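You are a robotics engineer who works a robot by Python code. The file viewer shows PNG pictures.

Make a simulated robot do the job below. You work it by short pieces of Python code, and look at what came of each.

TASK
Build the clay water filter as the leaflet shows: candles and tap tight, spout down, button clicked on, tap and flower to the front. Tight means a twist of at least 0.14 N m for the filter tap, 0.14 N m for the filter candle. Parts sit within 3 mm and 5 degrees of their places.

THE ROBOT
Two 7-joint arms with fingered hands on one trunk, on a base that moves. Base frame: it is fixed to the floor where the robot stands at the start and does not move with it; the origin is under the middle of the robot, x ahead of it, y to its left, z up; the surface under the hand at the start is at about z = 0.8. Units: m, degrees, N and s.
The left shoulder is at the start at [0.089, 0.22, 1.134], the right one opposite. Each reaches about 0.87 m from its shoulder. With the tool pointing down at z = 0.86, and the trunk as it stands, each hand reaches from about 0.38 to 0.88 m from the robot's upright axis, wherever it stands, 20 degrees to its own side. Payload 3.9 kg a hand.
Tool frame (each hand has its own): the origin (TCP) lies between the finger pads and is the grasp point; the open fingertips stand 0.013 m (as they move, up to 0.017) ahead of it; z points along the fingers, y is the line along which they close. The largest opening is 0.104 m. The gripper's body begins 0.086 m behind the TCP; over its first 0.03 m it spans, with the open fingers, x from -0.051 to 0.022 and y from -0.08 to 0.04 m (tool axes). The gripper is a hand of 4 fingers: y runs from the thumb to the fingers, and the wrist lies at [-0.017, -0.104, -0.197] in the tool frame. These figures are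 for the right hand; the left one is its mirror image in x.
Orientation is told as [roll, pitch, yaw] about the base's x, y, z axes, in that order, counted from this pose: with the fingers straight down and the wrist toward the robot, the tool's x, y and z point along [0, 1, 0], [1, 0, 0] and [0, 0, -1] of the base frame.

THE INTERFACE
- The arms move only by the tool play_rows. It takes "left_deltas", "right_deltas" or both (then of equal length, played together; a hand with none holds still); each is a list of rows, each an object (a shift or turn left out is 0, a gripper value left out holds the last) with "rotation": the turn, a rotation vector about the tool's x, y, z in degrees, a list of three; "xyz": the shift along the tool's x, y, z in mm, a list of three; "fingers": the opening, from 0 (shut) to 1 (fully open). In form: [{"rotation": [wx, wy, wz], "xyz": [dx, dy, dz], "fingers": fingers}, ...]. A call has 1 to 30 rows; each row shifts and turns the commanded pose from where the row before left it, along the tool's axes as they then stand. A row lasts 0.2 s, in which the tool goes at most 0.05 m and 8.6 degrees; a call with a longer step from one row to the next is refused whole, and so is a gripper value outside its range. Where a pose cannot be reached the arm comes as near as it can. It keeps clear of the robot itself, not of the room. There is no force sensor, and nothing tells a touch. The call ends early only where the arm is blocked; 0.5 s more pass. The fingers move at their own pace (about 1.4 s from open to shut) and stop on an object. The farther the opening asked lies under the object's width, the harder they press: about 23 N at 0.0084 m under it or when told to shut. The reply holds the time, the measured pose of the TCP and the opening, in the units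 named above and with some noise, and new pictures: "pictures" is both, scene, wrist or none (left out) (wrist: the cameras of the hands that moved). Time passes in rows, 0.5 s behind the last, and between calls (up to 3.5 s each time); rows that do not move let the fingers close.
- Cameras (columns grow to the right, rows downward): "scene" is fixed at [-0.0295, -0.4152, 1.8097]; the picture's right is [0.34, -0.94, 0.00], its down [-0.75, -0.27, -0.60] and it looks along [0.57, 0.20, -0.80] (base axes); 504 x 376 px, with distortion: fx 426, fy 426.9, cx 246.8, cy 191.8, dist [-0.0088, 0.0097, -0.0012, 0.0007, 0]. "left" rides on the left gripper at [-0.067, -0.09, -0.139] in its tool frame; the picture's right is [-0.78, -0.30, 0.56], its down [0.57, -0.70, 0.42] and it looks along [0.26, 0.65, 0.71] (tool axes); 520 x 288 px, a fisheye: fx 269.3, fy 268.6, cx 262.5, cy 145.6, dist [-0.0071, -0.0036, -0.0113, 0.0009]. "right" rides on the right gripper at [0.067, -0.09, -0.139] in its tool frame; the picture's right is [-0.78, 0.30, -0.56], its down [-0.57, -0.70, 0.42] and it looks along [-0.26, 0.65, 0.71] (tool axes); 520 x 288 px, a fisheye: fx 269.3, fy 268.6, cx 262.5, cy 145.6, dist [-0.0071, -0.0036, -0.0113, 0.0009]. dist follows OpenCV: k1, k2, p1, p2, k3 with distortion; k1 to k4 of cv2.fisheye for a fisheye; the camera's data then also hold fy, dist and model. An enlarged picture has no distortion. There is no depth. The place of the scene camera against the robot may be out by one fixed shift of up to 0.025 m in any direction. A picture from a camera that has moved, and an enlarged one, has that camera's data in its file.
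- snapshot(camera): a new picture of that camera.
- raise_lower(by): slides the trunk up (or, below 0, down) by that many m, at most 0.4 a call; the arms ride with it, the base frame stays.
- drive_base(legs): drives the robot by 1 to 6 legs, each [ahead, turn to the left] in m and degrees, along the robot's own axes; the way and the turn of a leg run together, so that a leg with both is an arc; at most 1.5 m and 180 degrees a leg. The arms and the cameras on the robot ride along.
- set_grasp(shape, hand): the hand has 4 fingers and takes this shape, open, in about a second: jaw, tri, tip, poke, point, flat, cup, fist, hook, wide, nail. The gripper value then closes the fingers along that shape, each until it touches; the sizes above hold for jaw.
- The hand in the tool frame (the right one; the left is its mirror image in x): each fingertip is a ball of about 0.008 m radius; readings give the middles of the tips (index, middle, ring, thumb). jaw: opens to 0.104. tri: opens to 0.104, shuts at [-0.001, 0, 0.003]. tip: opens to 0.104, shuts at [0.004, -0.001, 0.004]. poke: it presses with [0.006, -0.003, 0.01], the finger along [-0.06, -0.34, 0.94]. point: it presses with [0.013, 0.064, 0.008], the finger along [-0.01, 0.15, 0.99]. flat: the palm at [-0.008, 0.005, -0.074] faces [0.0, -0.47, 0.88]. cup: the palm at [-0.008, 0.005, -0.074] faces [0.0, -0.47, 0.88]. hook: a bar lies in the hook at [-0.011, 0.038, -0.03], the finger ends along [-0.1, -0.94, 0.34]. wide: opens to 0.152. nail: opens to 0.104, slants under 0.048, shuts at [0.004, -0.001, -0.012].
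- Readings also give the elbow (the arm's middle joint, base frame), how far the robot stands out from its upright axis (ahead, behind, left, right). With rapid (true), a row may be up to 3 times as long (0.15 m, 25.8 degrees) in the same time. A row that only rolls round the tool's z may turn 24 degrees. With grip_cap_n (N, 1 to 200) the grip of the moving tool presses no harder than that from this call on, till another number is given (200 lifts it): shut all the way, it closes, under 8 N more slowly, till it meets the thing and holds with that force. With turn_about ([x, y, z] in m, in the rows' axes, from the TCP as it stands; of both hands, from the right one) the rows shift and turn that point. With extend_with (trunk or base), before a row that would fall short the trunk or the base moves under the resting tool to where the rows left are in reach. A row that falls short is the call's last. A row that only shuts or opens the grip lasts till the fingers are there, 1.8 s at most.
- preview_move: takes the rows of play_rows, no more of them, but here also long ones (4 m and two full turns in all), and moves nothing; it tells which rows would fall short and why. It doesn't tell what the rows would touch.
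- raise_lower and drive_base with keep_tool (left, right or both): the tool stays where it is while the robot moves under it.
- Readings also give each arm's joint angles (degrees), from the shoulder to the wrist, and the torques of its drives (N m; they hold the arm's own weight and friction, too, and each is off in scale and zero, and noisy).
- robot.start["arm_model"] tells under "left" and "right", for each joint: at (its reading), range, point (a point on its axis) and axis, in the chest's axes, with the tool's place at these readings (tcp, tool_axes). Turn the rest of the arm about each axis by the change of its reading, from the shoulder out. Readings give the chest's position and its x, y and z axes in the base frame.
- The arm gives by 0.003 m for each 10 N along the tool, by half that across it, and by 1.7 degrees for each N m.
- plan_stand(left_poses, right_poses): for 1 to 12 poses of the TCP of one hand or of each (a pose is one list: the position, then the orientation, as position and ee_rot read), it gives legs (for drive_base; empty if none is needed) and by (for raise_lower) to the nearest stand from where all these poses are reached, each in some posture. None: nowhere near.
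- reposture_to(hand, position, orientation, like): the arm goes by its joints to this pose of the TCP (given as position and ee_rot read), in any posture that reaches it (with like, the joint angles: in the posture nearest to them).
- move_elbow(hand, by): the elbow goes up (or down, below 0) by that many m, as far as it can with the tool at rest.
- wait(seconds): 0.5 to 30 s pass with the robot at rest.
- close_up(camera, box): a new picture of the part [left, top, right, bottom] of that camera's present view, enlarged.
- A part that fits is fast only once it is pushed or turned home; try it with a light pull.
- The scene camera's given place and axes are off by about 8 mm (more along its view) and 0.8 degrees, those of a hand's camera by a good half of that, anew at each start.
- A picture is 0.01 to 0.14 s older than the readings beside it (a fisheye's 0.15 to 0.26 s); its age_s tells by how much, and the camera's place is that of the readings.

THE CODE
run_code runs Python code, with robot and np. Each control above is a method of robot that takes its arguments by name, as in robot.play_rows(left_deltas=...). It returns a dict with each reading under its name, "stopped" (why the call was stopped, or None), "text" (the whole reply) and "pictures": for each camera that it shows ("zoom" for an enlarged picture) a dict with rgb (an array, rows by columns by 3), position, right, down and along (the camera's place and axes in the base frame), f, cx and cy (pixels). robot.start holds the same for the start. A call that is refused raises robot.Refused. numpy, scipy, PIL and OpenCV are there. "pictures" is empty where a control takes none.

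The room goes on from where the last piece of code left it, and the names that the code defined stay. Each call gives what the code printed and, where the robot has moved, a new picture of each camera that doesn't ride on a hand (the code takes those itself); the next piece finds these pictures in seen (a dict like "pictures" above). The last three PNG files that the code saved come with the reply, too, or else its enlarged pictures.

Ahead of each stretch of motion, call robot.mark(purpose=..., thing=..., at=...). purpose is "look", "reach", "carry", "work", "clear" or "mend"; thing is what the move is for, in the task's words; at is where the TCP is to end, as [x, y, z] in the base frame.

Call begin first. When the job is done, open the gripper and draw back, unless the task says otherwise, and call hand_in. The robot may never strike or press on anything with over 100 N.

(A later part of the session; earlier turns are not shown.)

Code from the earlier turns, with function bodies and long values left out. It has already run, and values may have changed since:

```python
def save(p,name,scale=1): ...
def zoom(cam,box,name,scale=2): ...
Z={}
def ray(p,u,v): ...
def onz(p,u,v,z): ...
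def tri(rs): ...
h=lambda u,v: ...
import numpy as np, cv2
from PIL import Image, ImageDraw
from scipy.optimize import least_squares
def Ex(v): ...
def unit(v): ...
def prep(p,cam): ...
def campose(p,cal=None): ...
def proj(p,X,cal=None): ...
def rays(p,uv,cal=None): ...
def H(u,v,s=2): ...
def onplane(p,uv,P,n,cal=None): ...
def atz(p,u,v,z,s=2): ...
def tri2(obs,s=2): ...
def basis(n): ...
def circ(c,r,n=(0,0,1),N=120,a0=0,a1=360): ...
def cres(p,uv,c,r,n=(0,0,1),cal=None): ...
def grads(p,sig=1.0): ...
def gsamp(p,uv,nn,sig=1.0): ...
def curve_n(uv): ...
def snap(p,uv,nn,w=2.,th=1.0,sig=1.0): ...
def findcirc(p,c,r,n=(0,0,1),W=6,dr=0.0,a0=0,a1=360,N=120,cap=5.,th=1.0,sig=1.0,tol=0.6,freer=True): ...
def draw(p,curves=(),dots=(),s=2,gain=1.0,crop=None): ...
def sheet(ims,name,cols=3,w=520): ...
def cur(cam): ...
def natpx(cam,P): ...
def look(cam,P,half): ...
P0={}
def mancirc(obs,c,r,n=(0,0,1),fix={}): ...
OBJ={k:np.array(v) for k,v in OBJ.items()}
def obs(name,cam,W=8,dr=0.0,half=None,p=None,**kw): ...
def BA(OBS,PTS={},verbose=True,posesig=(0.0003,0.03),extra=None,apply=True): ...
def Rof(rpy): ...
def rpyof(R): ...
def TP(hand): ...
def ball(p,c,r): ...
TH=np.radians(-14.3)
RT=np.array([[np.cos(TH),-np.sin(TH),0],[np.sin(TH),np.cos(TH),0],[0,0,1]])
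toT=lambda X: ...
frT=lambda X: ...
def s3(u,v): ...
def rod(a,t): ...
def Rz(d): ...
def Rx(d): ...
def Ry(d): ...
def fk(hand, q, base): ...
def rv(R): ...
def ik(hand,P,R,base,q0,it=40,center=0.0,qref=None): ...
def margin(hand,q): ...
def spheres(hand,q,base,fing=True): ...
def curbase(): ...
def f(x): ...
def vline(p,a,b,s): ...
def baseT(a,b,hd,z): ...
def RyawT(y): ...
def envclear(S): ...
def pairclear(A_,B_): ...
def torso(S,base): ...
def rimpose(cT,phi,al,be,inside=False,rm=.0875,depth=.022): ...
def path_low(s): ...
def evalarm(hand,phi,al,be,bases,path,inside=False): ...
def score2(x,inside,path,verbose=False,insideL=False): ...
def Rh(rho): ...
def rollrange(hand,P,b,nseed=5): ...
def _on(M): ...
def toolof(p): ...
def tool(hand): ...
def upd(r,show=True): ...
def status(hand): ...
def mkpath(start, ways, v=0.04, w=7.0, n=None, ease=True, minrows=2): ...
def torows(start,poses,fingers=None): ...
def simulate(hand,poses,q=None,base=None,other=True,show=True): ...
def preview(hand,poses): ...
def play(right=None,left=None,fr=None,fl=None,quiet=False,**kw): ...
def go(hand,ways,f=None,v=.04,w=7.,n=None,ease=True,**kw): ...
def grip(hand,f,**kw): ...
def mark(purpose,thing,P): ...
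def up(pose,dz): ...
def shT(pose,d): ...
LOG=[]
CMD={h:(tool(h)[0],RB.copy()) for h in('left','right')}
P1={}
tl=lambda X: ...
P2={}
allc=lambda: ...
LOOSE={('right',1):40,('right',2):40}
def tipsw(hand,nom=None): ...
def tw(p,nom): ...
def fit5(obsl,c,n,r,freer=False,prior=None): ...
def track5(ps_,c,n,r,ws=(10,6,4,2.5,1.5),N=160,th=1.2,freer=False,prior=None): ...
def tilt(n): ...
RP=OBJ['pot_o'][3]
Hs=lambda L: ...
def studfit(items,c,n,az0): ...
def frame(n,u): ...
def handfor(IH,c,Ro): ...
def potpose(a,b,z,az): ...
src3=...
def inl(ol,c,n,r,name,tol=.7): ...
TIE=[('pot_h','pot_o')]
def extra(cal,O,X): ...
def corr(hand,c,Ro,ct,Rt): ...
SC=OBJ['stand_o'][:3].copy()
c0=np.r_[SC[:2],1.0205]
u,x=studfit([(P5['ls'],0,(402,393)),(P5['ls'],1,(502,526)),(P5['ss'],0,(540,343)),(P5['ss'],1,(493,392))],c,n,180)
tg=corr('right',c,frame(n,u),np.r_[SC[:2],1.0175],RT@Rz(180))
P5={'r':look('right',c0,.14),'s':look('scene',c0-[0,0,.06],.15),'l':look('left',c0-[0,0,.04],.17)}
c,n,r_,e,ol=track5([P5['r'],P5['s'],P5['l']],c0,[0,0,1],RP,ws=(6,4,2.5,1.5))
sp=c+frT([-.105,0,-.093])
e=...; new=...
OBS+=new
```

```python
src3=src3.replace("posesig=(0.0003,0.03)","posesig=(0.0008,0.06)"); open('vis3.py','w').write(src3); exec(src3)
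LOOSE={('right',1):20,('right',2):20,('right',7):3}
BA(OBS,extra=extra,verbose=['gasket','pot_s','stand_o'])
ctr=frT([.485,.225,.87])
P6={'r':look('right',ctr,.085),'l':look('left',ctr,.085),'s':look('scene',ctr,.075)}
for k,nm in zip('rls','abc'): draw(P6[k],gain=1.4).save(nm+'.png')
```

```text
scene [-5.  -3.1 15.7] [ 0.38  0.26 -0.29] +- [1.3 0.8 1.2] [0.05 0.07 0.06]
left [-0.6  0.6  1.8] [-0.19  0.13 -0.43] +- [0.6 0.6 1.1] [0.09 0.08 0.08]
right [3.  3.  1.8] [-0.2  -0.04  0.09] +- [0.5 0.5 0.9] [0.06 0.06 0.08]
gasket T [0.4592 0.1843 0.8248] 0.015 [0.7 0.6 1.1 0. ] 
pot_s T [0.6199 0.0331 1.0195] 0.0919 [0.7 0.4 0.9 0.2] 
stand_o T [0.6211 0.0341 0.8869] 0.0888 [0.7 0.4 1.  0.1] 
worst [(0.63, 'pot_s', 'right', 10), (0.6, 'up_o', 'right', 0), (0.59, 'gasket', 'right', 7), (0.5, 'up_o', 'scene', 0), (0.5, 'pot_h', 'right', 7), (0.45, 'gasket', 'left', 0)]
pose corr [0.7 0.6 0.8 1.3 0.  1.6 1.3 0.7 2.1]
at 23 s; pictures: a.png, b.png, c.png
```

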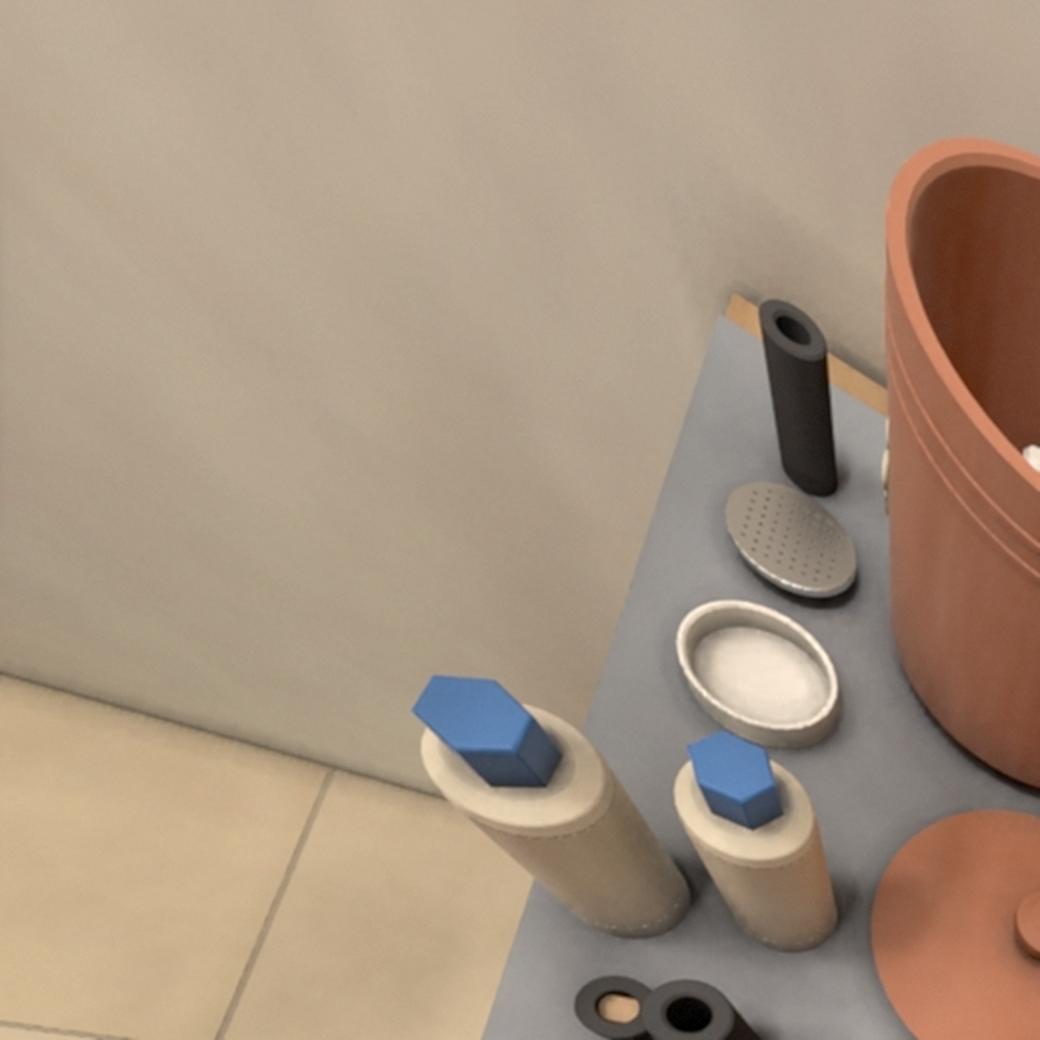

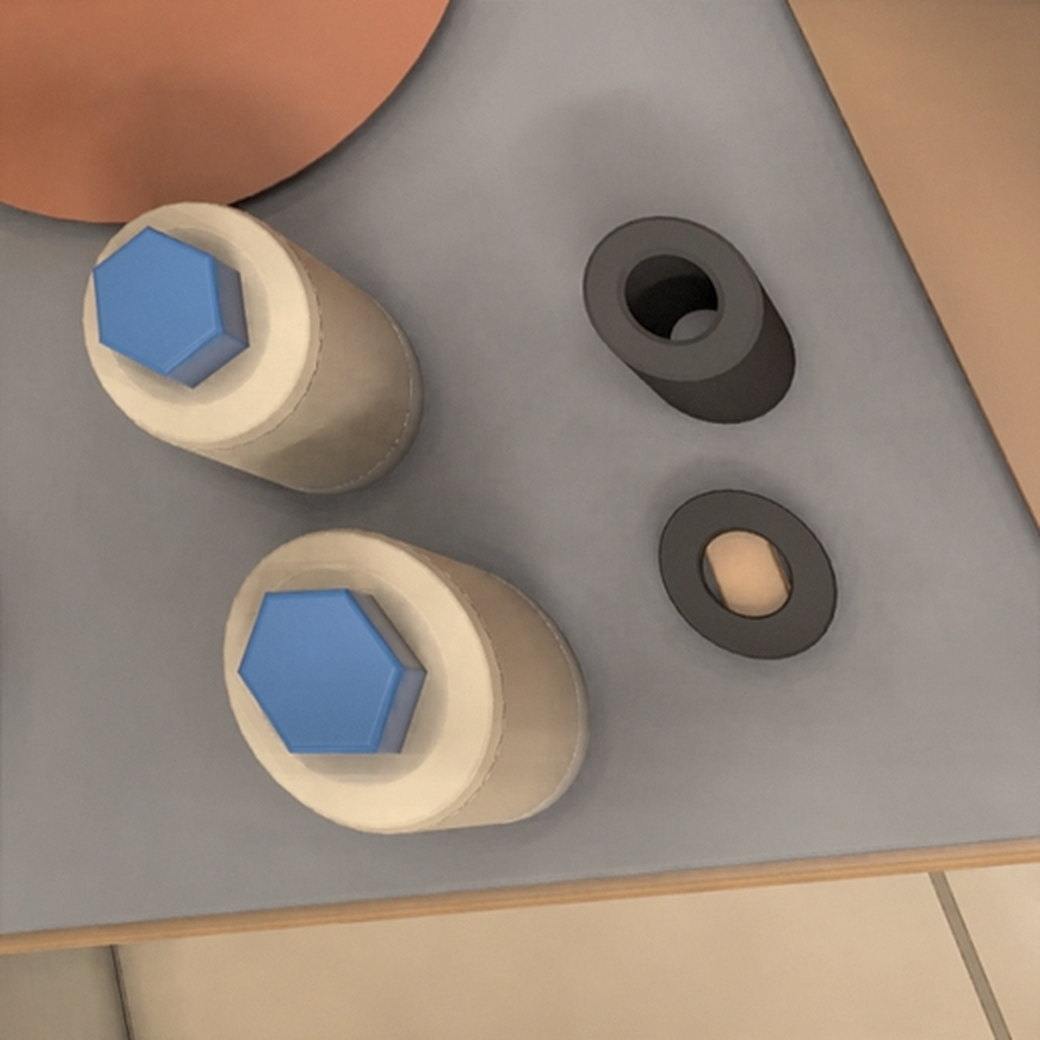

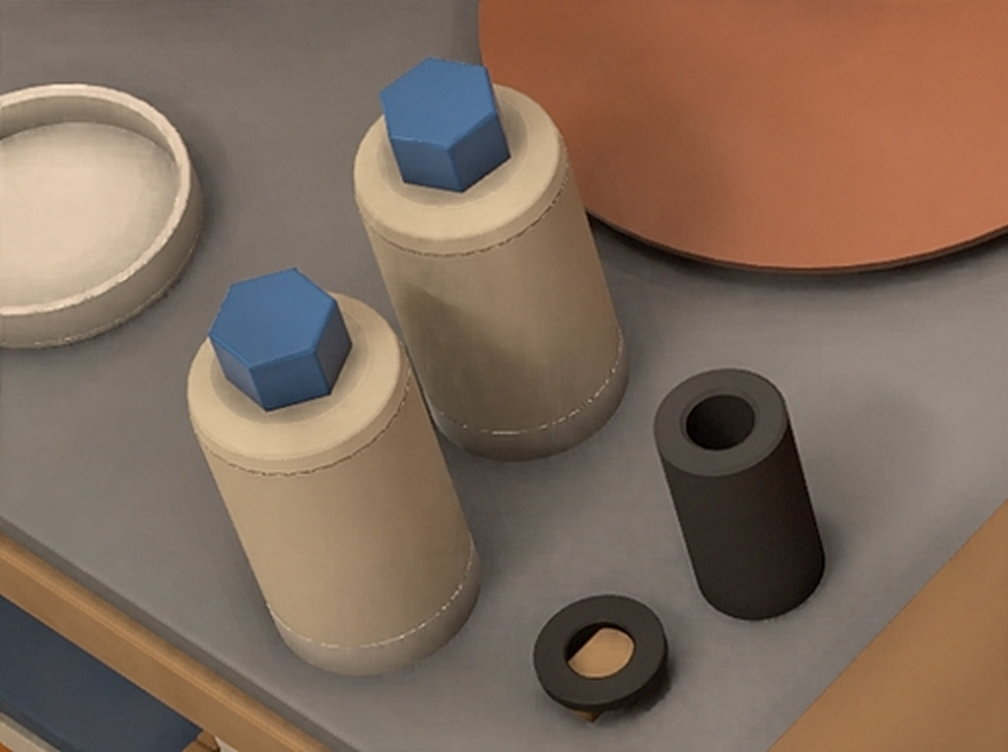

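```python
def hexpts(c,r,ang): t=np.radians(ang+60*np.arange(6))+TH; return np.asarray(c)+r*np.stack([np.cos(t),np.sin(t),0*t],1)
def hexfit(obs,c,r=.0135,fixz=None):
    best=None
    for a0 in (0,20,40):
        def f(x):
            res=[]
            for p,qs in obs:
                uv=proj(p,hexpts(x[:3],x[3],x[4]))
                for q in qs:
                    d=uv-H(*q); res.append(d[np.argmin((d**2).sum(1))])
            if fixz: res.append([(x[2]-fixz)*1e5])
            return np.concatenate(res)
        s=least_squares(f,np.r_[c,r,a0],x_scale=[.001]*4+[3])
        if best is None or s.cost<best.cost: best=s
    x=best.x; x[4]%=60; print('hex T',toT(x[:3]),'r %.4f ang %.1f rms %.2f'%(x[3],x[4],np.sqrt(np.mean(best.fun**2)))); return x
r6,l6,s6=P6['r'],P6['l'],P6['s']
HEX={}
HEX['A']=hexfit([(l6,[(148,227),(212,256),(222,330),(166,373),(99,344),(92,269)]),(s6,[(431,58),(485,66),(497,112),(452,149),(390,140),(381,93)]),(r6,[(722,731),(767,750),(774,783),(742,802),(698,781),(688,747)])],frT([.511,.257,.922]))
HEX['B']=hexfit([(l6,[(268,591),(349,589),(403,669),(377,752),(290,752),(238,670)]),(s6,[(296,268),(335,303),(315,351),(251,367),(209,332),(232,283)]),(r6,[(436,676),(494,681),(532,717),(514,752),(458,751),(413,710)])],frT([.447,.25,.922]))
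def show(name,x): print(name,'T',toT(x[0][:3]),round(x[0][3],4),x[1]); return x[0]
OBJ['sleeveB']=show('sleeveB',mancirc([(l6,[(584,290),(662,216),(762,305),(680,381)]),(s6,[(654,430),(725,368),(787,412),(718,476)])],frT([.502,.178,.873]),.015))
show('sleeveB in',mancirc([(l6,[(624,293),(668,254),(719,300),(675,344)]),(s6,[(686,424),(722,394),(754,419),(719,450)])],frT([.502,.178,.873]),.008))
show('gasket in',mancirc([(l6,[(702,570),(742,530),(792,578),(750,618)]),(s6,[(567,655),(603,622),(636,650),(600,680)])],OBJ['gasket'][:3],.008,fix={2:.824}))
show('candB shoulder',mancirc([(l6,[(224,665),(340,530),(400,832),(497,700)]),(s6,[(189,390),(290,462),(404,360)]),(r6,[(421,748),(540,828),(608,780)])],frT([.447,.25,.905]),.023))
show('candB base',mancirc([(l6,[(589,710),(560,790),(560,620)]),(s6,[(370,673),(480,580),(280,630)]),(r6,[(640,937),(690,895)])],frT([.447,.25,.816]),.023,fix={0:HEX['B'][0],1:HEX['B'][1]}))
show('sleeve base',mancirc([(l6,[(795,355),(730,423),(775,405)]),(s6,[(755,619),(826,570),(706,598)])],frT([.502,.178,.816]),.015,fix={0:OBJ['sleeveB'][0],1:OBJ['sleeveB'][1]}))
P6['s2']=look('scene',frT([.48,.46,.83]),.10); draw(P6['s2'],gain=1.4).save('a.png')
P6['s3']=look('scene',frT([.62,.47,.91]),.10); draw(P6['s3'],gain=1.4).save('b.png')
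```

```text
hex T [0.5124 0.2577 0.9183] r 0.0138 ang 53.1 rms 0.83
hex T [0.4476 0.2453 0.9178] r 0.0138 ang 23.3 rms 0.83
sleeveB T [0.5022 0.1749 0.8721] 0.0149 0.51
sleeveB in T [0.5019 0.1749 0.8723] 0.0079 0.62
gasket in T [0.4595 0.1839 0.824 ] 0.0078 0.24
candB shoulder T [0.4474 0.2452 0.8966] 0.0235 0.59
candB base T [0.4476 0.2453 0.814 ] 0.0241 1.24
sleeve base T [0.5022 0.1749 0.814 ] 0.0148 0.38
at 23 s; pictures: a.png, b.png
```

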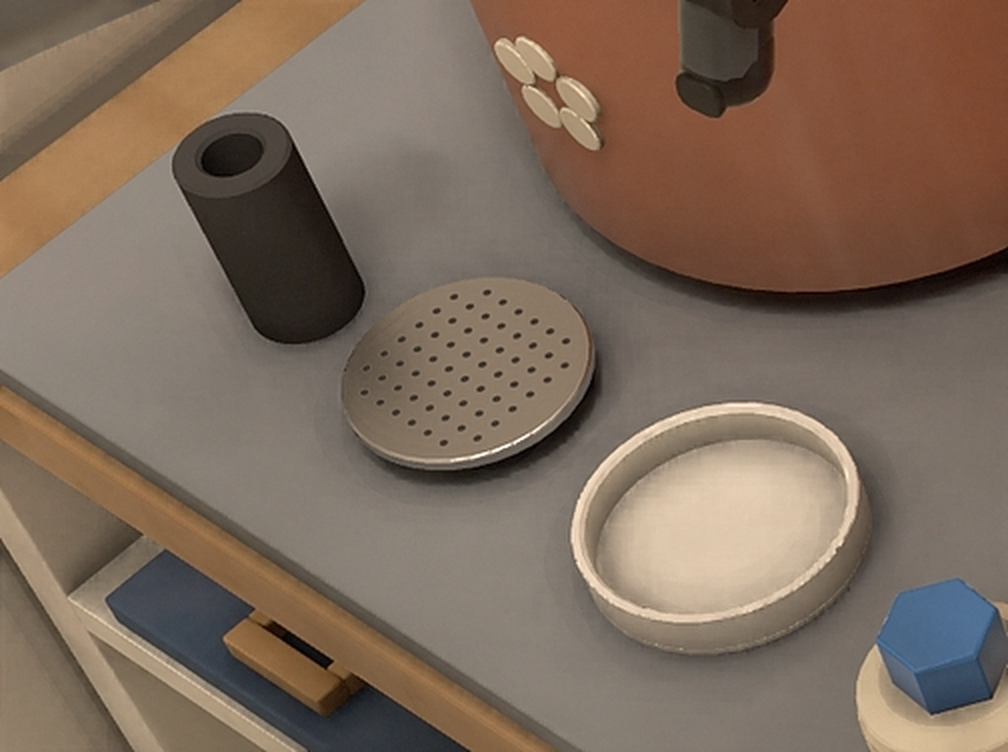

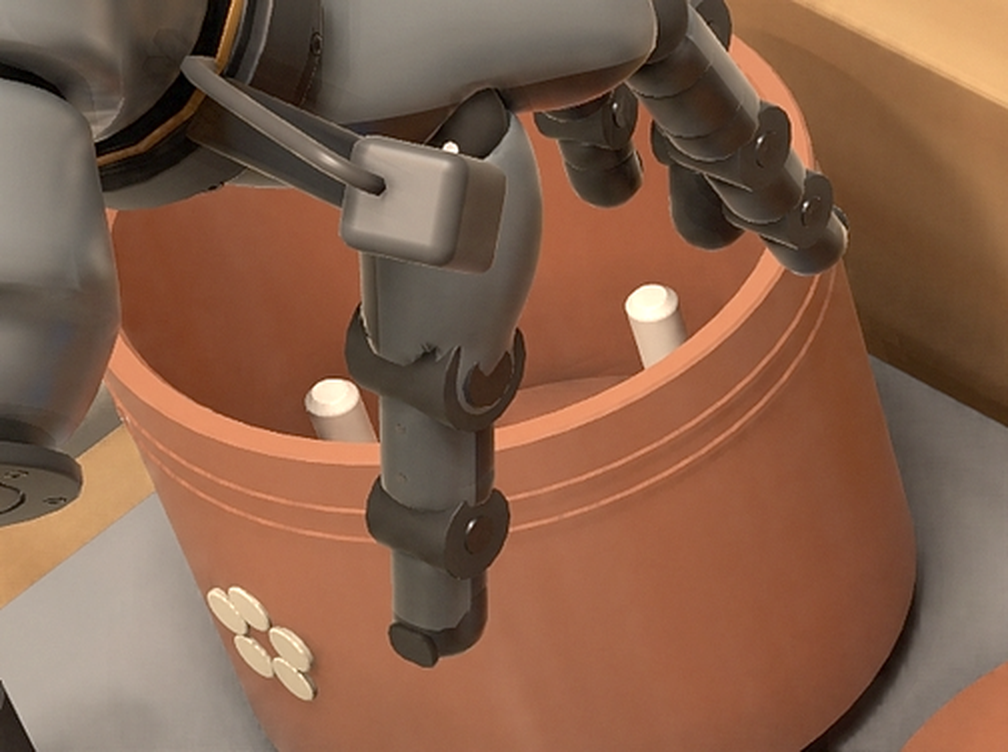

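```python
ZT=.814
GK=OBJ['gasket'][:3].copy()
mark('reach','tap gasket',GK)
r=robot.set_grasp(shape='tri',hand='left'); upd(r); print(r['text'][:900])
P,R=tool('left'); T_=tipsw('left')
F={'s':look('scene',P+[0,0,.04],.07),'l':look('left',P+R@[0,0,-.03],.09),'r':prep(robot.close_up(camera='right',box=[0,0,260,30])['pictures']['zoom'],'right')}
for k,nm in zip('slr','abc'): draw(F[k],[ball(F[k],t,.008) for t in T_],gain=1.8).save(nm+'.png')
```

```text
t: 23.7
left_position: [0.5346, 0.1061, 1.1269]
left_ee_rot: [-0.1, 0.0, 0.0]
left_opening: 0.1037
left_shape: tri
left_fingertips: [[-0.0116, 0.0591, 0.0028], [0.0103, 0.0598, 0.0039], [0.0295, -0.0068, -0.052], [-0.0004, -0.0607, 0.0008]]
left_joint angles: [64.7, 46.0, -27.6, 122.5, 56.7, -115.3, 63.6]
left_joint torques: [17.19, 5.82, 7.14, 0.54, -1.02, 0.33, -0.01]
left_elbow: [0.3342, 0.3675, 1.0899]
right_position: [0.6683, -0.0574, 0.9709]
right_ee_rot: [-0.1, 22.3, 49.7]
right_opening: 0.0374
right_shape: jaw
right_fingertips: [[0.0094, 0.0266, 0.0035], [-0.011, 0.026, 0.0041], [-0.0322, 0.027, 0.0003], [-0.0005, -0.027, 0.0027]]
right_joint angles: [78.7, 30.0, -51.3, 66.3, 76.2, -90.0, -2.1]
right_joint torques: [19.13, 5.71, 7.41, 2.03, -0.72, 0.22, 0.11]
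right_elbow: [0.3735, -0.2725, 1.1147]
trunk travel left (down, up): [-0.575, 0.365]
robot x, y, heading: [-0.0019, 0.003,
at 24 s; pictures: scene, a.png, b.png, c.png
```

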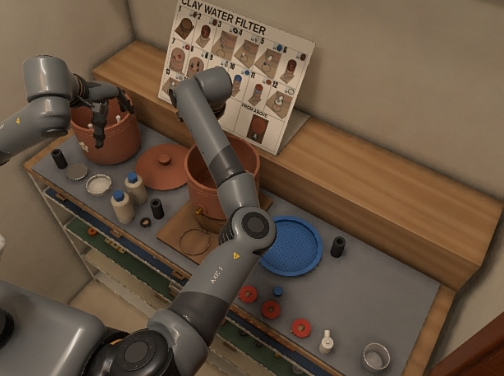

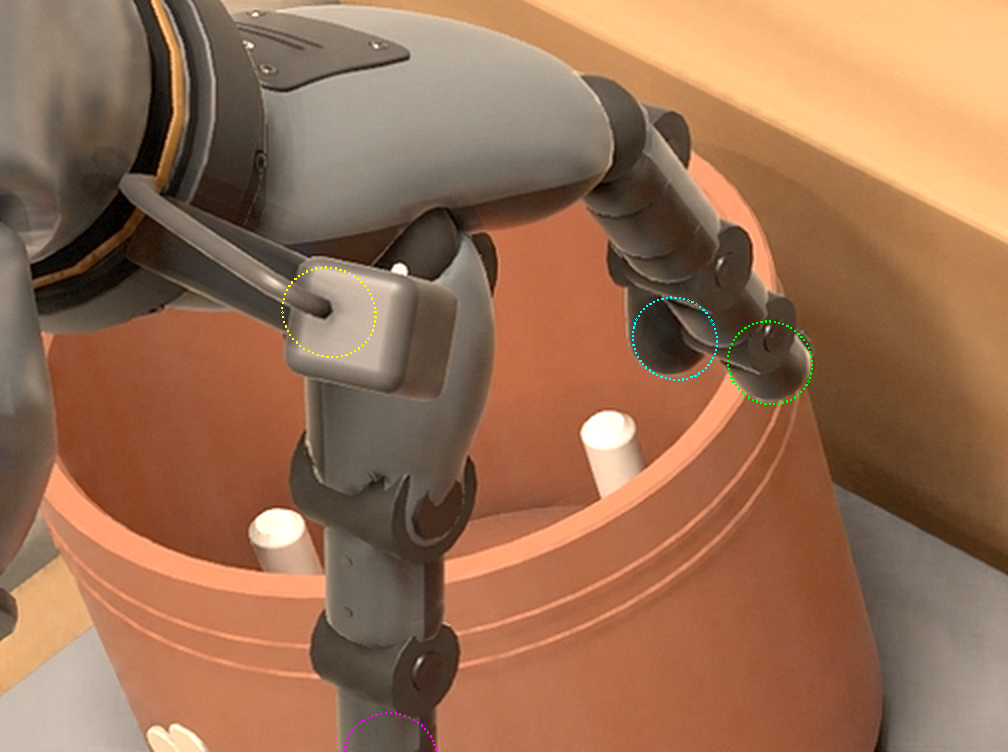

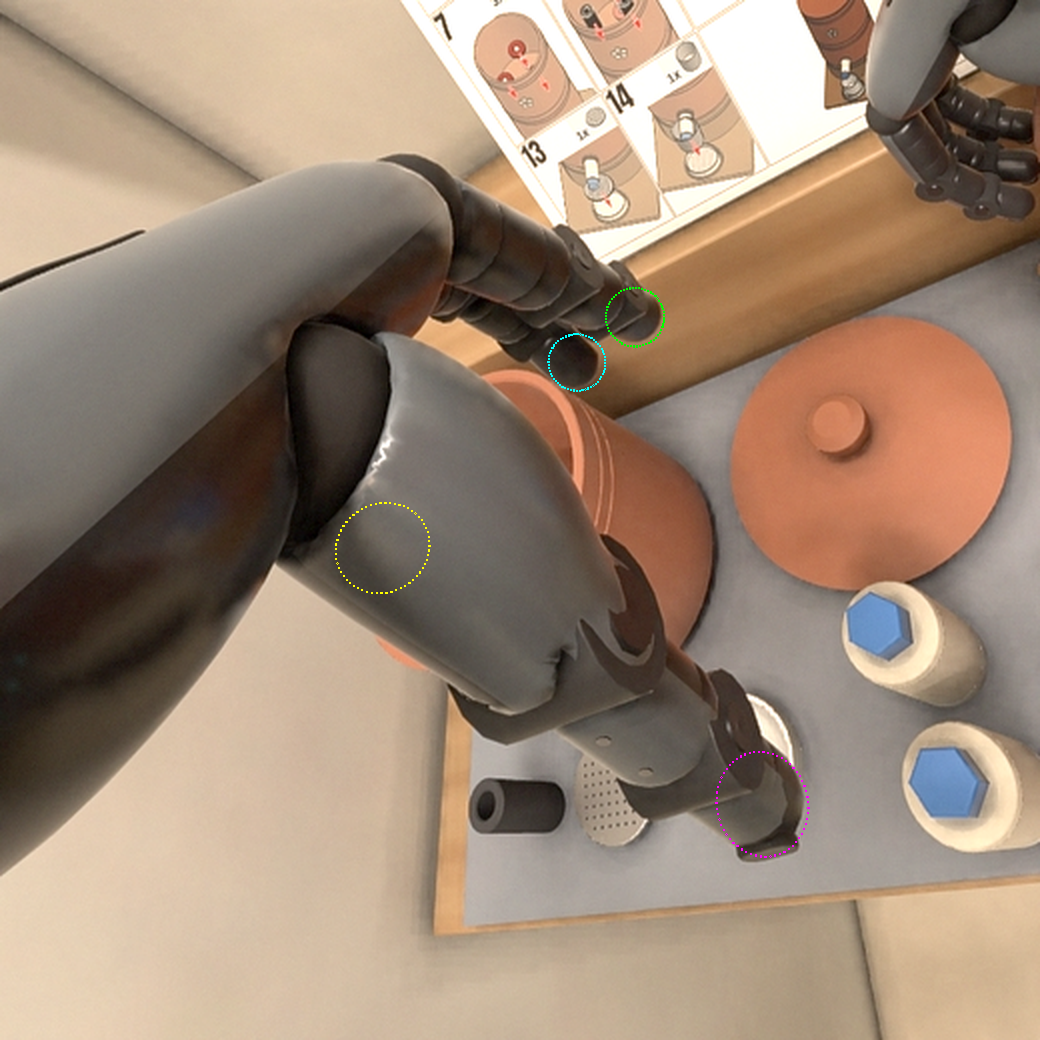

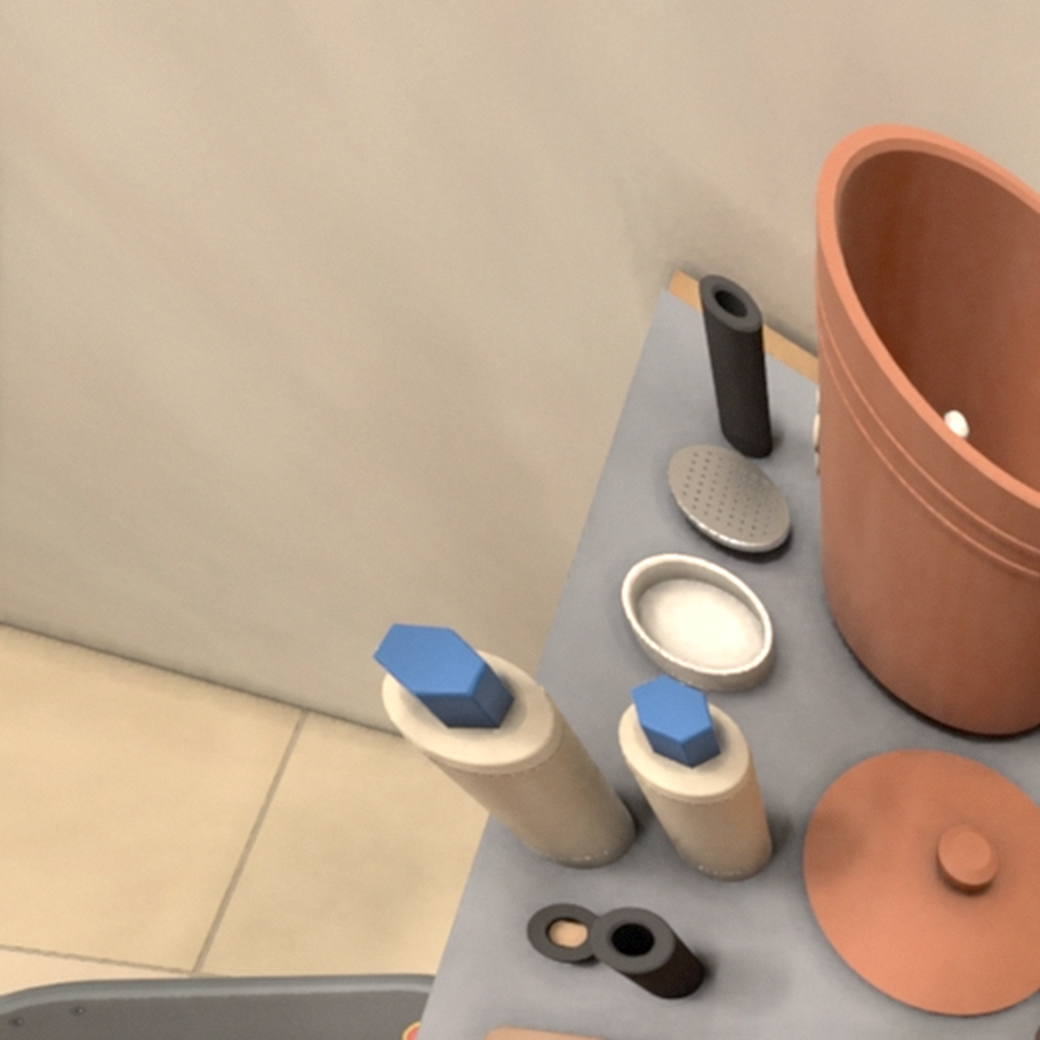

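```python
P,R=tool('left'); tl=lambda X:(X-P)@R
for n_,o in {'tIP':[(F['s'],423,670),(F['l'],738,730)],'tMCP':[(F['s'],438,515),(F['l'],635,625)],'PIP':[(F['s'],724,268),(F['l'],578,250)],'DIP':[(F['s'],768,337),(F['l'],628,277)],'screw1':[(F['s'],347,562),(F['l'],603,741)],'screw2':[(F['s'],348,612),(F['l'],646,772)],'notch':[(F['s'],375,480),(F['l'],560,660)],'thenartop':[(F['s'],460,235),(F['l'],378,336)]}.items():
    X,e=tri2(o); print(n_,tl(X),e)
def handmodel(hand,o,shape='tri',ringo=None):
    h=o/2+.008; k=(h-.0265)/(.06-.0265); S=[]
    def chain(pts,rs,n=4):
        for (a,b),(ra,rb) in zip(zip(pts,pts[1:]),zip(rs,rs[1:])):
            for t in np.linspace(0,1,n): S.append([*(np.array(a)*(1-t)+np.array(b)*t),ra*(1-t)+rb*t])
    def finger(xb,xt,k,h,dy=0,dz=0):
        chain([(xb,.031+dy,-.08+dz),(xb*.6+xt*.4,.039+dy+.017*k,-.035+dz-.004*k),(xt,.0326+dy*.7+.028*k,-.0125+dz*.3-.002*k),(xt,h,.004)],[.0115,.0115,.0105,.008])
    finger(.012,.0088+.003*k,k,h); finger(-.012,-.011,k,h,.006,-.003)
    if shape=='jaw':
        h2=h if ringo is None else ringo/2+.008; finger(-.038,-.032,(h2-.0265)/.0335,h2,0,-.002)
    else: chain([(-.038,.031,-.082),(-.035,.024,-.037),(-.031,-.001,-.035),(-.0295,-.0068,-.052)],[.0115,.0115,.0105,.008])
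    chain([(0,-.03,-.088),(0,-.033-.004*k,-.066),(0,-.040-.011*k,-.044-.002*k),(0,-.037-.022*k,-.018-.002*k),(0,-h,.003)],[.018,.02,.0135,.011,.009])
    for x in (.006,-.014,-.035):
        chain([(x,.022,-.084),(x,-.01,-.099),(x*.6-.005,-.04,-.122)],[.016,.016,.02])
    chain([(-.017,-.06,-.14),(-.017,-.104,-.197)],[.035,.045]); chain([(.067,-.094,-.145),(.01,-.085,-.16)],[.02,.012])
    S=np.array(S)
    if hand=='left': S[:,0]*=-1
    return S
def world(S,P,R): return np.c_[P+S[:,:3]@R.T,S[:,3]]
def dcyl(S,c,r,z0,z1):
    dr=np.linalg.norm(S[:,:2]-np.asarray(c)[:2],axis=1)-r; dz=np.maximum(z0-S[:,2],S[:,2]-z1)
    return float((np.where((dr<0)&(dz<0),np.maximum(dr,dz),np.hypot(np.maximum(dr,0),np.maximum(dz,0)))-S[:,3]).min())
def dbox(S,lo,hi):
    X=toT(S[:,:3]); return float((np.linalg.norm(np.maximum(np.maximum(np.array(lo)-X,X-np.array(hi)),0),axis=1)-S[:,3]).min())
def dcand(S,c): return min(dcyl(S,c,.024,ZT,.900),dcyl(S,c,.0138,ZT,.918))
sheet([draw(F[k],[np.vstack([ball(F[k],s[:3],s[3])[::2] for s in world(handmodel('left',.104),P,R)[:-8]])],gain=1.8) for k in 'sl'],'a.png',2,780)
for hand in ('left','right'):
  for shape in ('tri','jaw'):
    out=[]
    for yaw in range(-180,180,5):
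        d=[]
        for o in (.04,.028):
            S=world(handmodel(hand,o,shape,None if o>.03 else -.005),GK+[0,0,.003],RyawT(yaw))
            d.append([dcyl(S,OBJ['sleeveB'],.015,ZT,.873),dcand(S,HEX['B']),dcand(S,HEX['A']),dbox(S,[.442,-.064,0],[.72,.13,.824])])
        d=np.min(d,0); out.append((round(d.min()*1000,1),yaw,np.round(d*1000,1)))
    print(hand,shape,sorted(out,key=lambda x:-x[0])[:3])
```

```text
tIP [-0.0093 -0.0539 -0.0184] [0.4, 0.4]
tMCP [-0.0157 -0.0449 -0.0505] [0.2, 0.2]
PIP [-0.0225  0.04   -0.0408] [0.5, 0.5]
DIP [-0.0232  0.0464 -0.0197] [1.2, 1.2]
screw1 [ 0.0004 -0.0529 -0.041 ] [0.0, 0.0]
screw2 [ 0.0004 -0.0568 -0.0323] [0.1, 0.1]
notch [-0.0078 -0.0477 -0.0587] [0.3, 0.3]
thenartop [-0.0188 -0.02   -0.0948] [0.4, 0.4]
left tri [(np.float64(1.3), -145, array([ 1.3, 13. , 16.3, 18.6])), (np.float64(0.4), -150, array([ 0.4, 15.8, 17.9, 20.9])), (np.float64(-1.2), -140, array([-1.2, 10.2, 14.9, 16.6]))]
left jaw [(np.float64(3.3), -145, array([ 3.3, 13. , 16.3,  3.4])), (np.float64(3.3), -130, array([ 3.9,  4.4, 12.9,  3.3])), (np.float64(3.1), -140, array([ 6.3, 10.2, 14.9,  3.1]))]
right tri [(np.float64(2.7), -130, array([11.8,  2.7, 12.9, 16.8])), (np.float64(2.3), -135, array([ 9.2,  2.3, 13.6, 18. ])), (np.float64(1.6), -125, array([14.3,  1.6, 12.7, 15.8]))]
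right jaw [(np.float64(2.7), -130, array([11.8,  2.7, 12.9, 16.8])), (np.float64(2.3), -135, array([ 9.2,  2.3, 13.6, 18. ])), (np.float64(1.6), -125, array([14.3,  1.6, 12.7, 15.8]))]
at 24 s; pictures: a.png
```

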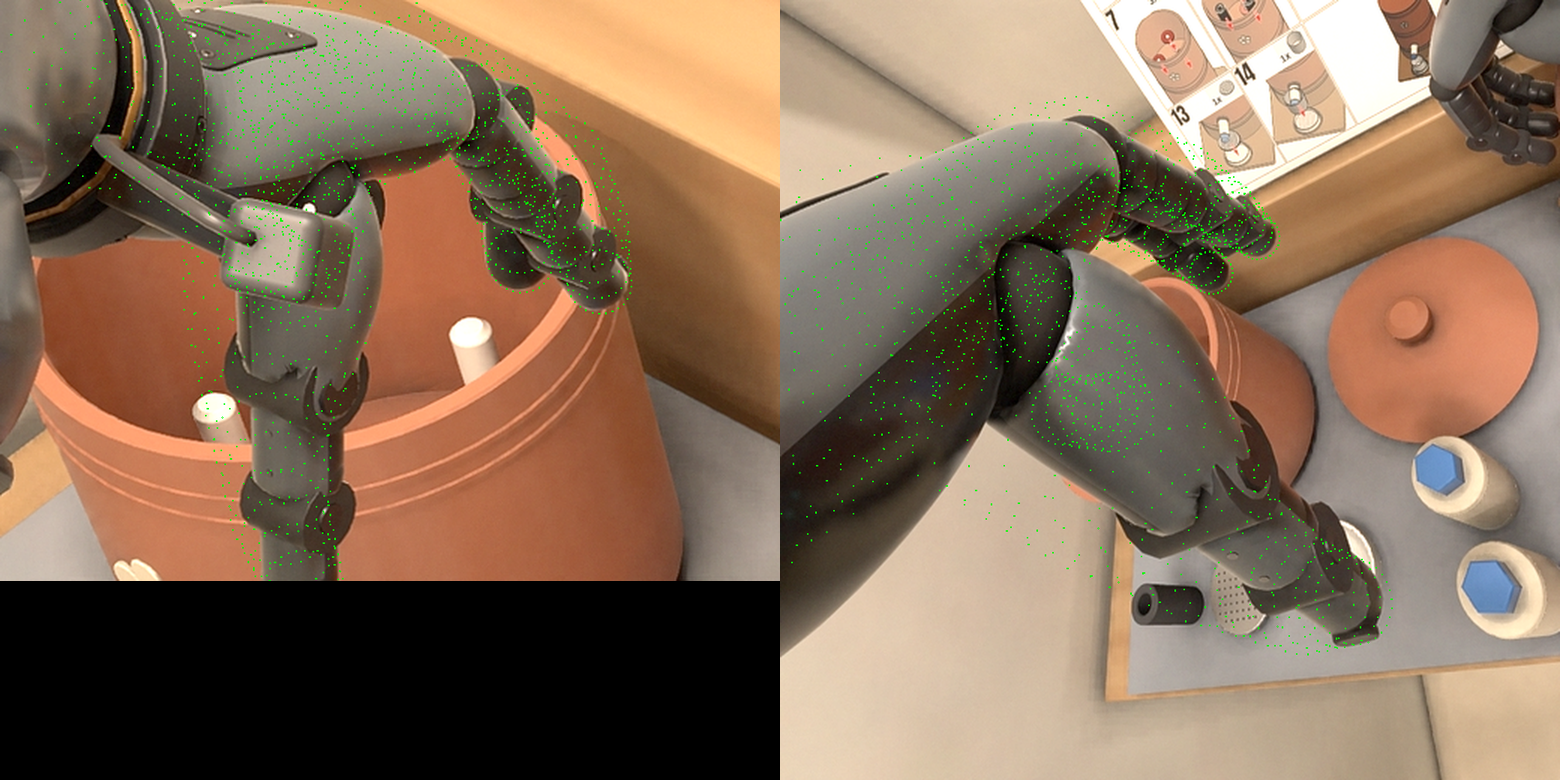

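```python
def handmodel(hand,o,shape='tri',ringo=None):
    h=o/2+.008; k=(h-.0265)/(.06-.0265); S=[]
    def chain(pts,rs,n=4):
        for (a,b),(ra,rb) in zip(zip(pts,pts[1:]),zip(rs,rs[1:])):
            for t in np.linspace(0,1,n): S.append([*(np.array(a)*(1-t)+np.array(b)*t),ra*(1-t)+rb*t])
    def finger(xb,xt,k,h,dy=0,dz=0,dk=0):
        chain([(xb,.029+dy*.5,-.08+dz),(xb*.6+xt*.4,.039+dy+(.002+dk)*k,-.036+dz-.004*k),(xt,.0326+dy*.7+(.014+dk)*k,-.0125+dz*.3-.006*k),(xt,h,.004)],[.011,.011,.010,.008])
    finger(.012,.0088+.003*k,k,h); finger(-.012,-.011,k,h,.007,-.003,.012)
    if shape=='jaw':
        h2=h if ringo is None else ringo/2+.008; finger(-.038,-.032,(h2-.0265)/.0335,h2,0,-.002)
    else: chain([(-.038,.029,-.082),(-.035,.024,-.037),(-.031,-.001,-.035),(-.0295,-.0068,-.052)],[.011,.011,.010,.008])
    chain([(.008,-.026,-.092),(.006,-.032,-.072),(.004,-.045,-.0505),(0,-.037-.017*k,-.017-.001*k),(0,-h,.003-.002*k)],[.016,.018,.0135,.0105,.009])
    for x in (.006,-.014,-.035):
        chain([(x,.022,-.084),(x,-.01,-.099),(x*.6-.005,-.04,-.122)],[.015,.015,.018])
    chain([(-.017,-.06,-.14),(-.017,-.104,-.197)],[.033,.042]); chain([(.069,-.096,-.147),(.01,-.085,-.16)],[.018,.012])
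    S=np.array(S)
    if hand=='left': S[:,0]*=-1
    return S
out=[]
HM={o:handmodel('left',o) for o in (.038,.026)}
for yaw in range(-160,-115,5):
  for al in (-2,0,2,4):
    for be in (0,4,8,12):
        R=RyawT(yaw)@Rx(al)@Ry(be); d=[]
        tz=(np.array([[-.009,.021,.004],[.011,.021,.004],[0,-.023,.003]])@R.T)[:,2]
        for o in HM:
            S=world(HM[o],np.r_[GK[:2],.8228-tz.min()],R)
            d.append([dcyl(S,OBJ['sleeveB'],.015,ZT,.873),dcand(S,HEX['B']),dcand(S,HEX['A'])])
        d=np.min(d,0); out.append((round(d.min()*1000,1),yaw,al,be,np.round(d*1000,1),np.round((tz-tz.min())*1000,1)))
for be in (0,4,8,12):
    for x in sorted([o for o in out if o[3]==be],key=lambda x:-x[0])[:4]: print(x)
```

```text
(np.float64(4.8), -145, 4, 0, array([ 4.8,  8.7, 13.7]), array([0. , 0. , 4.1]))
(np.float64(4.2), -150, 2, 0, array([ 4.2, 11.4, 14. ]), array([0. , 0. , 2.5]))
(np.float64(4.2), -150, 4, 0, array([ 4.2, 11.1, 15.5]), array([0. , 0. , 4.1]))
(np.float64(4.0), -150, 0, 0, array([ 4. , 11.8, 12.7]), array([0., 0., 1.]))
(np.float64(5.3), -150, 2, 4, array([ 5.3,  6.4, 11.9]), array([0. , 1.4, 3.2]))
(np.float64(5.3), -150, 4, 4, array([ 5.3,  6.1, 13.3]), array([0. , 1.4, 4.7]))
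(np.float64(4.5), -150, 0, 4, array([ 4.5,  6.7, 10.5]), array([0. , 1.4, 1.6]))
(np.float64(3.8), -145, 2, 4, array([ 4.1,  3.8, 10.4]), array([0. , 1.4, 3.2]))
(np.float64(3.2), -155, 4, 8, array([ 3.2,  3.8, 12.8]), array([0. , 2.8, 5.3]))
(np.float64(3.1), -155, -2, 8, array([3.1, 4.9, 8.9]), array([0. , 2.8, 0.7]))
(np.float64(3.1), -155, 0, 8, array([ 3.1,  4.3, 10.1]), array([0. , 2.8, 2.2]))
(np.float64(3.1), -155, 2, 8, array([ 3.1,  4. , 11.4]), array([0. , 2.8, 3.8]))
(np.float64(0.8), -160, 2, 12, array([ 0.8,  1.7, 10.9]), array([0. , 4.2, 4.4]))
(np.float64(0.8), -160, 4, 12, array([ 0.8,  1.3, 12.1]), array([0. , 4.1, 5.9]))
(np.float64(0.7), -160, -2, 12, array([0.7, 3.3, 8.2]), array([0. , 4.2, 1.3]))
(np.float64(0.7), -160, 0, 12, array([0.7, 2.4, 9.6]), array([0. , 4.2, 2.8]))
at 24 s; pictures: none, as the robot has not moved
```

```python
F={'s':look('scene',GK,.01),'l':look('left',GK,.02),'r':look('right',GK,.02)}
def cropat(p,X,half,curves=(),gain=2.2,out=750,dots=()):
    uv=proj(p,X); k=np.linalg.norm(proj(p,np.asarray(X)+p['R0'][:,0]*half)-uv); s=out/(2*k); u,v=(uv+.5)*s
    box=(int(u-out/2),int(v-out/2),int(u-out/2)+out,int(v-out/2)+out)
    a=255*np.clip(np.asarray(p['rgb'],float)/255*gain,0,1)**0.8
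    M=np.array([[s,0,.5*s-.5-box[0]],[0,s,.5*s-.5-box[1]]]); im=Image.fromarray(cv2.warpAffine(a.astype(np.uint8),M,(out,out),flags=cv2.INTER_CUBIC)); d=ImageDraw.Draw(im)
    cols=['lime','cyan','yellow','magenta','red','white']
    for i,C in enumerate(curves):
        q=proj(p,np.atleast_2d(C))*s+M[:,2]
        for x,y in q: k=3 if len(q)<9 else .7; d.ellipse([x-k,y-k,x+k,y+k],outline=cols[i%6])
    for i,C in enumerate(dots):
        for x,y in np.atleast_2d(C)*s+M[:,2]: d.ellipse([x-1,y-1,x+1,y+1],fill=cols[i%6])
    q=dict(p); q['f']=p['f']*s; q['cx']=p['cx']*s+M[0,2]; q['cy']=p['cy']*s+M[1,2]; q['rgb']=np.array(im)
    for k_ in [k_ for k_ in q if k_.startswith('G')]: del q[k_]
    im.pic=q; return im
cs=[circ(GK,.015),circ(np.r_[GK[:2],.820],.015)]
CR=[cropat(F['s'],GK,.028,cs),cropat(F['r'],GK,.028,cs),cropat(P1['stand'],GK,.028),cropat(F['l'],GK,.028,cs)]
sheet(CR,'a.png',2,750)
```

```text
at 24 s; pictures: a.png
```

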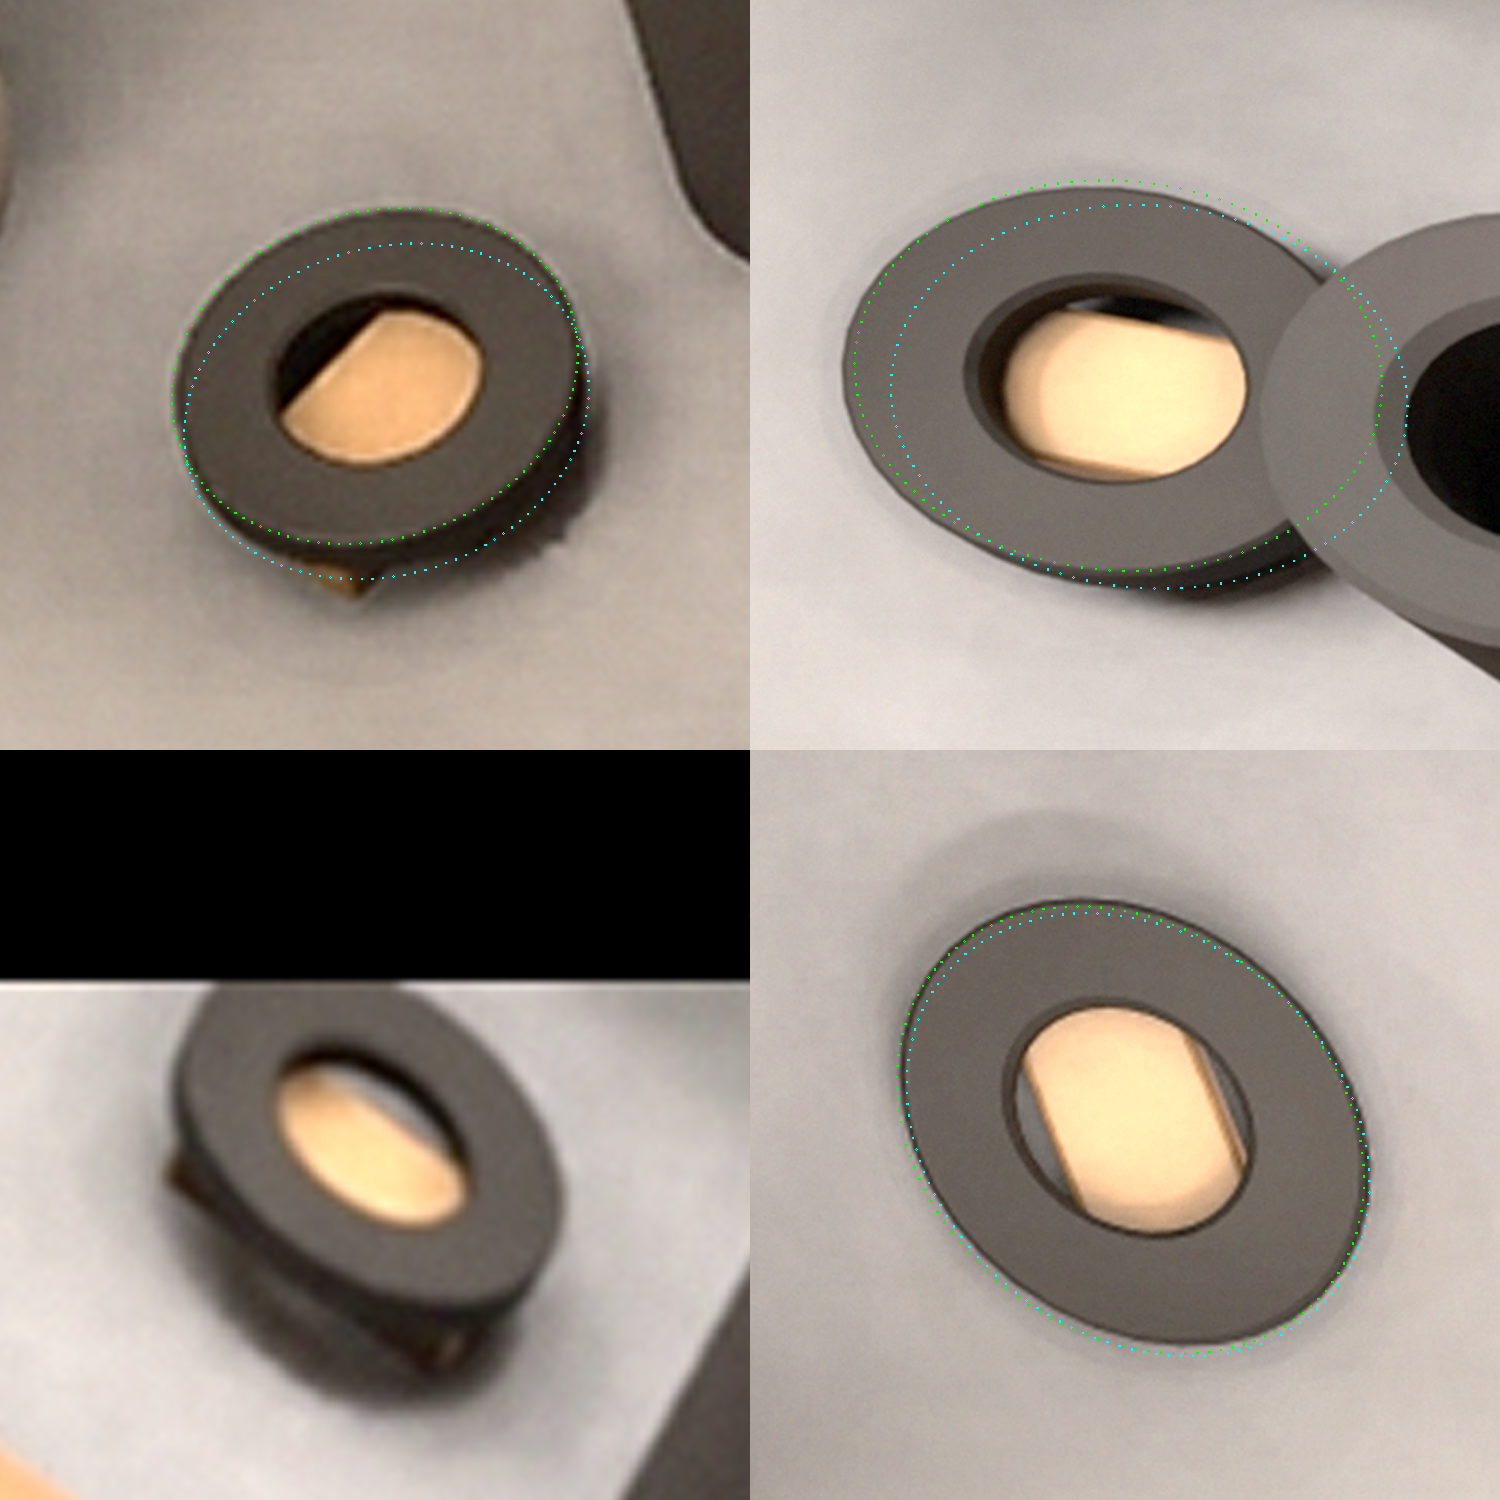

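```python
tr,ts=P2['tap'],P2['tap_s']
OBJ['tap_top']=show('tap top',mancirc([(tr,[(597,423),(757,570),(640,698),(474,540),(500,625),(720,490)]),(ts,[(490,285),(560,360),(495,426),(417,350)])],frT([.435,-.387,.865]),.013))
TC=OBJ['tap_top']
show('tap base',mancirc([(tr,[(382,685),(420,775),(515,827)]),(ts,[(388,420),(462,495),(410,475)])],frT([.435,-.387,.814]),.013,fix={0:TC[0],1:TC[1]}))
X,e=tri2([(tr,637,527),(ts,494,340)]); print('stem top',toT(X),e)
show('stem',mancirc([(tr,[(592,528),(634,488),(681,535),(640,571)]),(ts,[(472,340),(494,318),(516,340),(494,362)])],X,.004))
X,e=tri2([(tr,709,893),(ts,483,206)]); print('spout end',toT(X),e,'az',np.degrees(np.arctan2(*toT(X-TC[:3])[[1,0]])),np.linalg.norm((X-TC[:3])[:2]))
print('spout dia',np.linalg.norm(atz(ts,451,230,X[2])-atz(ts,515,230,X[2])))
F={'cup':look('scene',frT([.465,-.495,.85]),.04),'btn':look('scene',frT([.49,-.225,.82]),.03),'slC':look('scene',frT([.69,-.28,.85]),.04)}
sheet([draw(F['cup'],gain=1.3),draw(F['slC'],gain=1.3)],'a.png',1,1008)
zb=Z['w']
for z in (.826,.828,.83): show('btn %.3f'%z,mancirc([(zb,[(524,245),(577,195),(632,247),(577,296)])],frT([.49,-.225,z]),.011,fix={2:z}))
show('btn base',mancirc([(zb,[(577,320),(530,295),(622,295)])],frT([.49,-.225,.814]),.011,fix={2:.815,3:.011}))
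X,e=tri2([(zb,577,243),(P0['r_tap'],441,809),(P0['r_wide'],200,673)]); print(toT(X),e)
```

```text
tap top T [ 0.4364 -0.3794  0.8562] 0.0129 1.08
tap base T [ 0.4364 -0.3794  0.813 ] 0.0128 1.1
stem top [ 0.4362 -0.3797  0.8642] [0.1, 0.1]
stem T [ 0.4363 -0.3796  0.864 ] 0.0039 0.43
spout end [ 0.4636 -0.3662  0.8481] [0.2, 0.2] az 26.005662402531826 0.030220630744809726
spout dia 0.012102861956429055
btn 0.826 T [ 0.4925 -0.2204  0.826 ] 0.0111 0.02
btn 0.828 T [ 0.4916 -0.2207  0.828 ] 0.011 0.02
btn 0.830 T [ 0.4908 -0.2211  0.83  ] 0.011 0.02
btn base T [ 0.4922 -0.2206  0.815 ] 0.011 0.02
[ 0.494  -0.2201  0.8245] [0.7, 0.3, 0.4]
at 24 s; pictures: a.png
```

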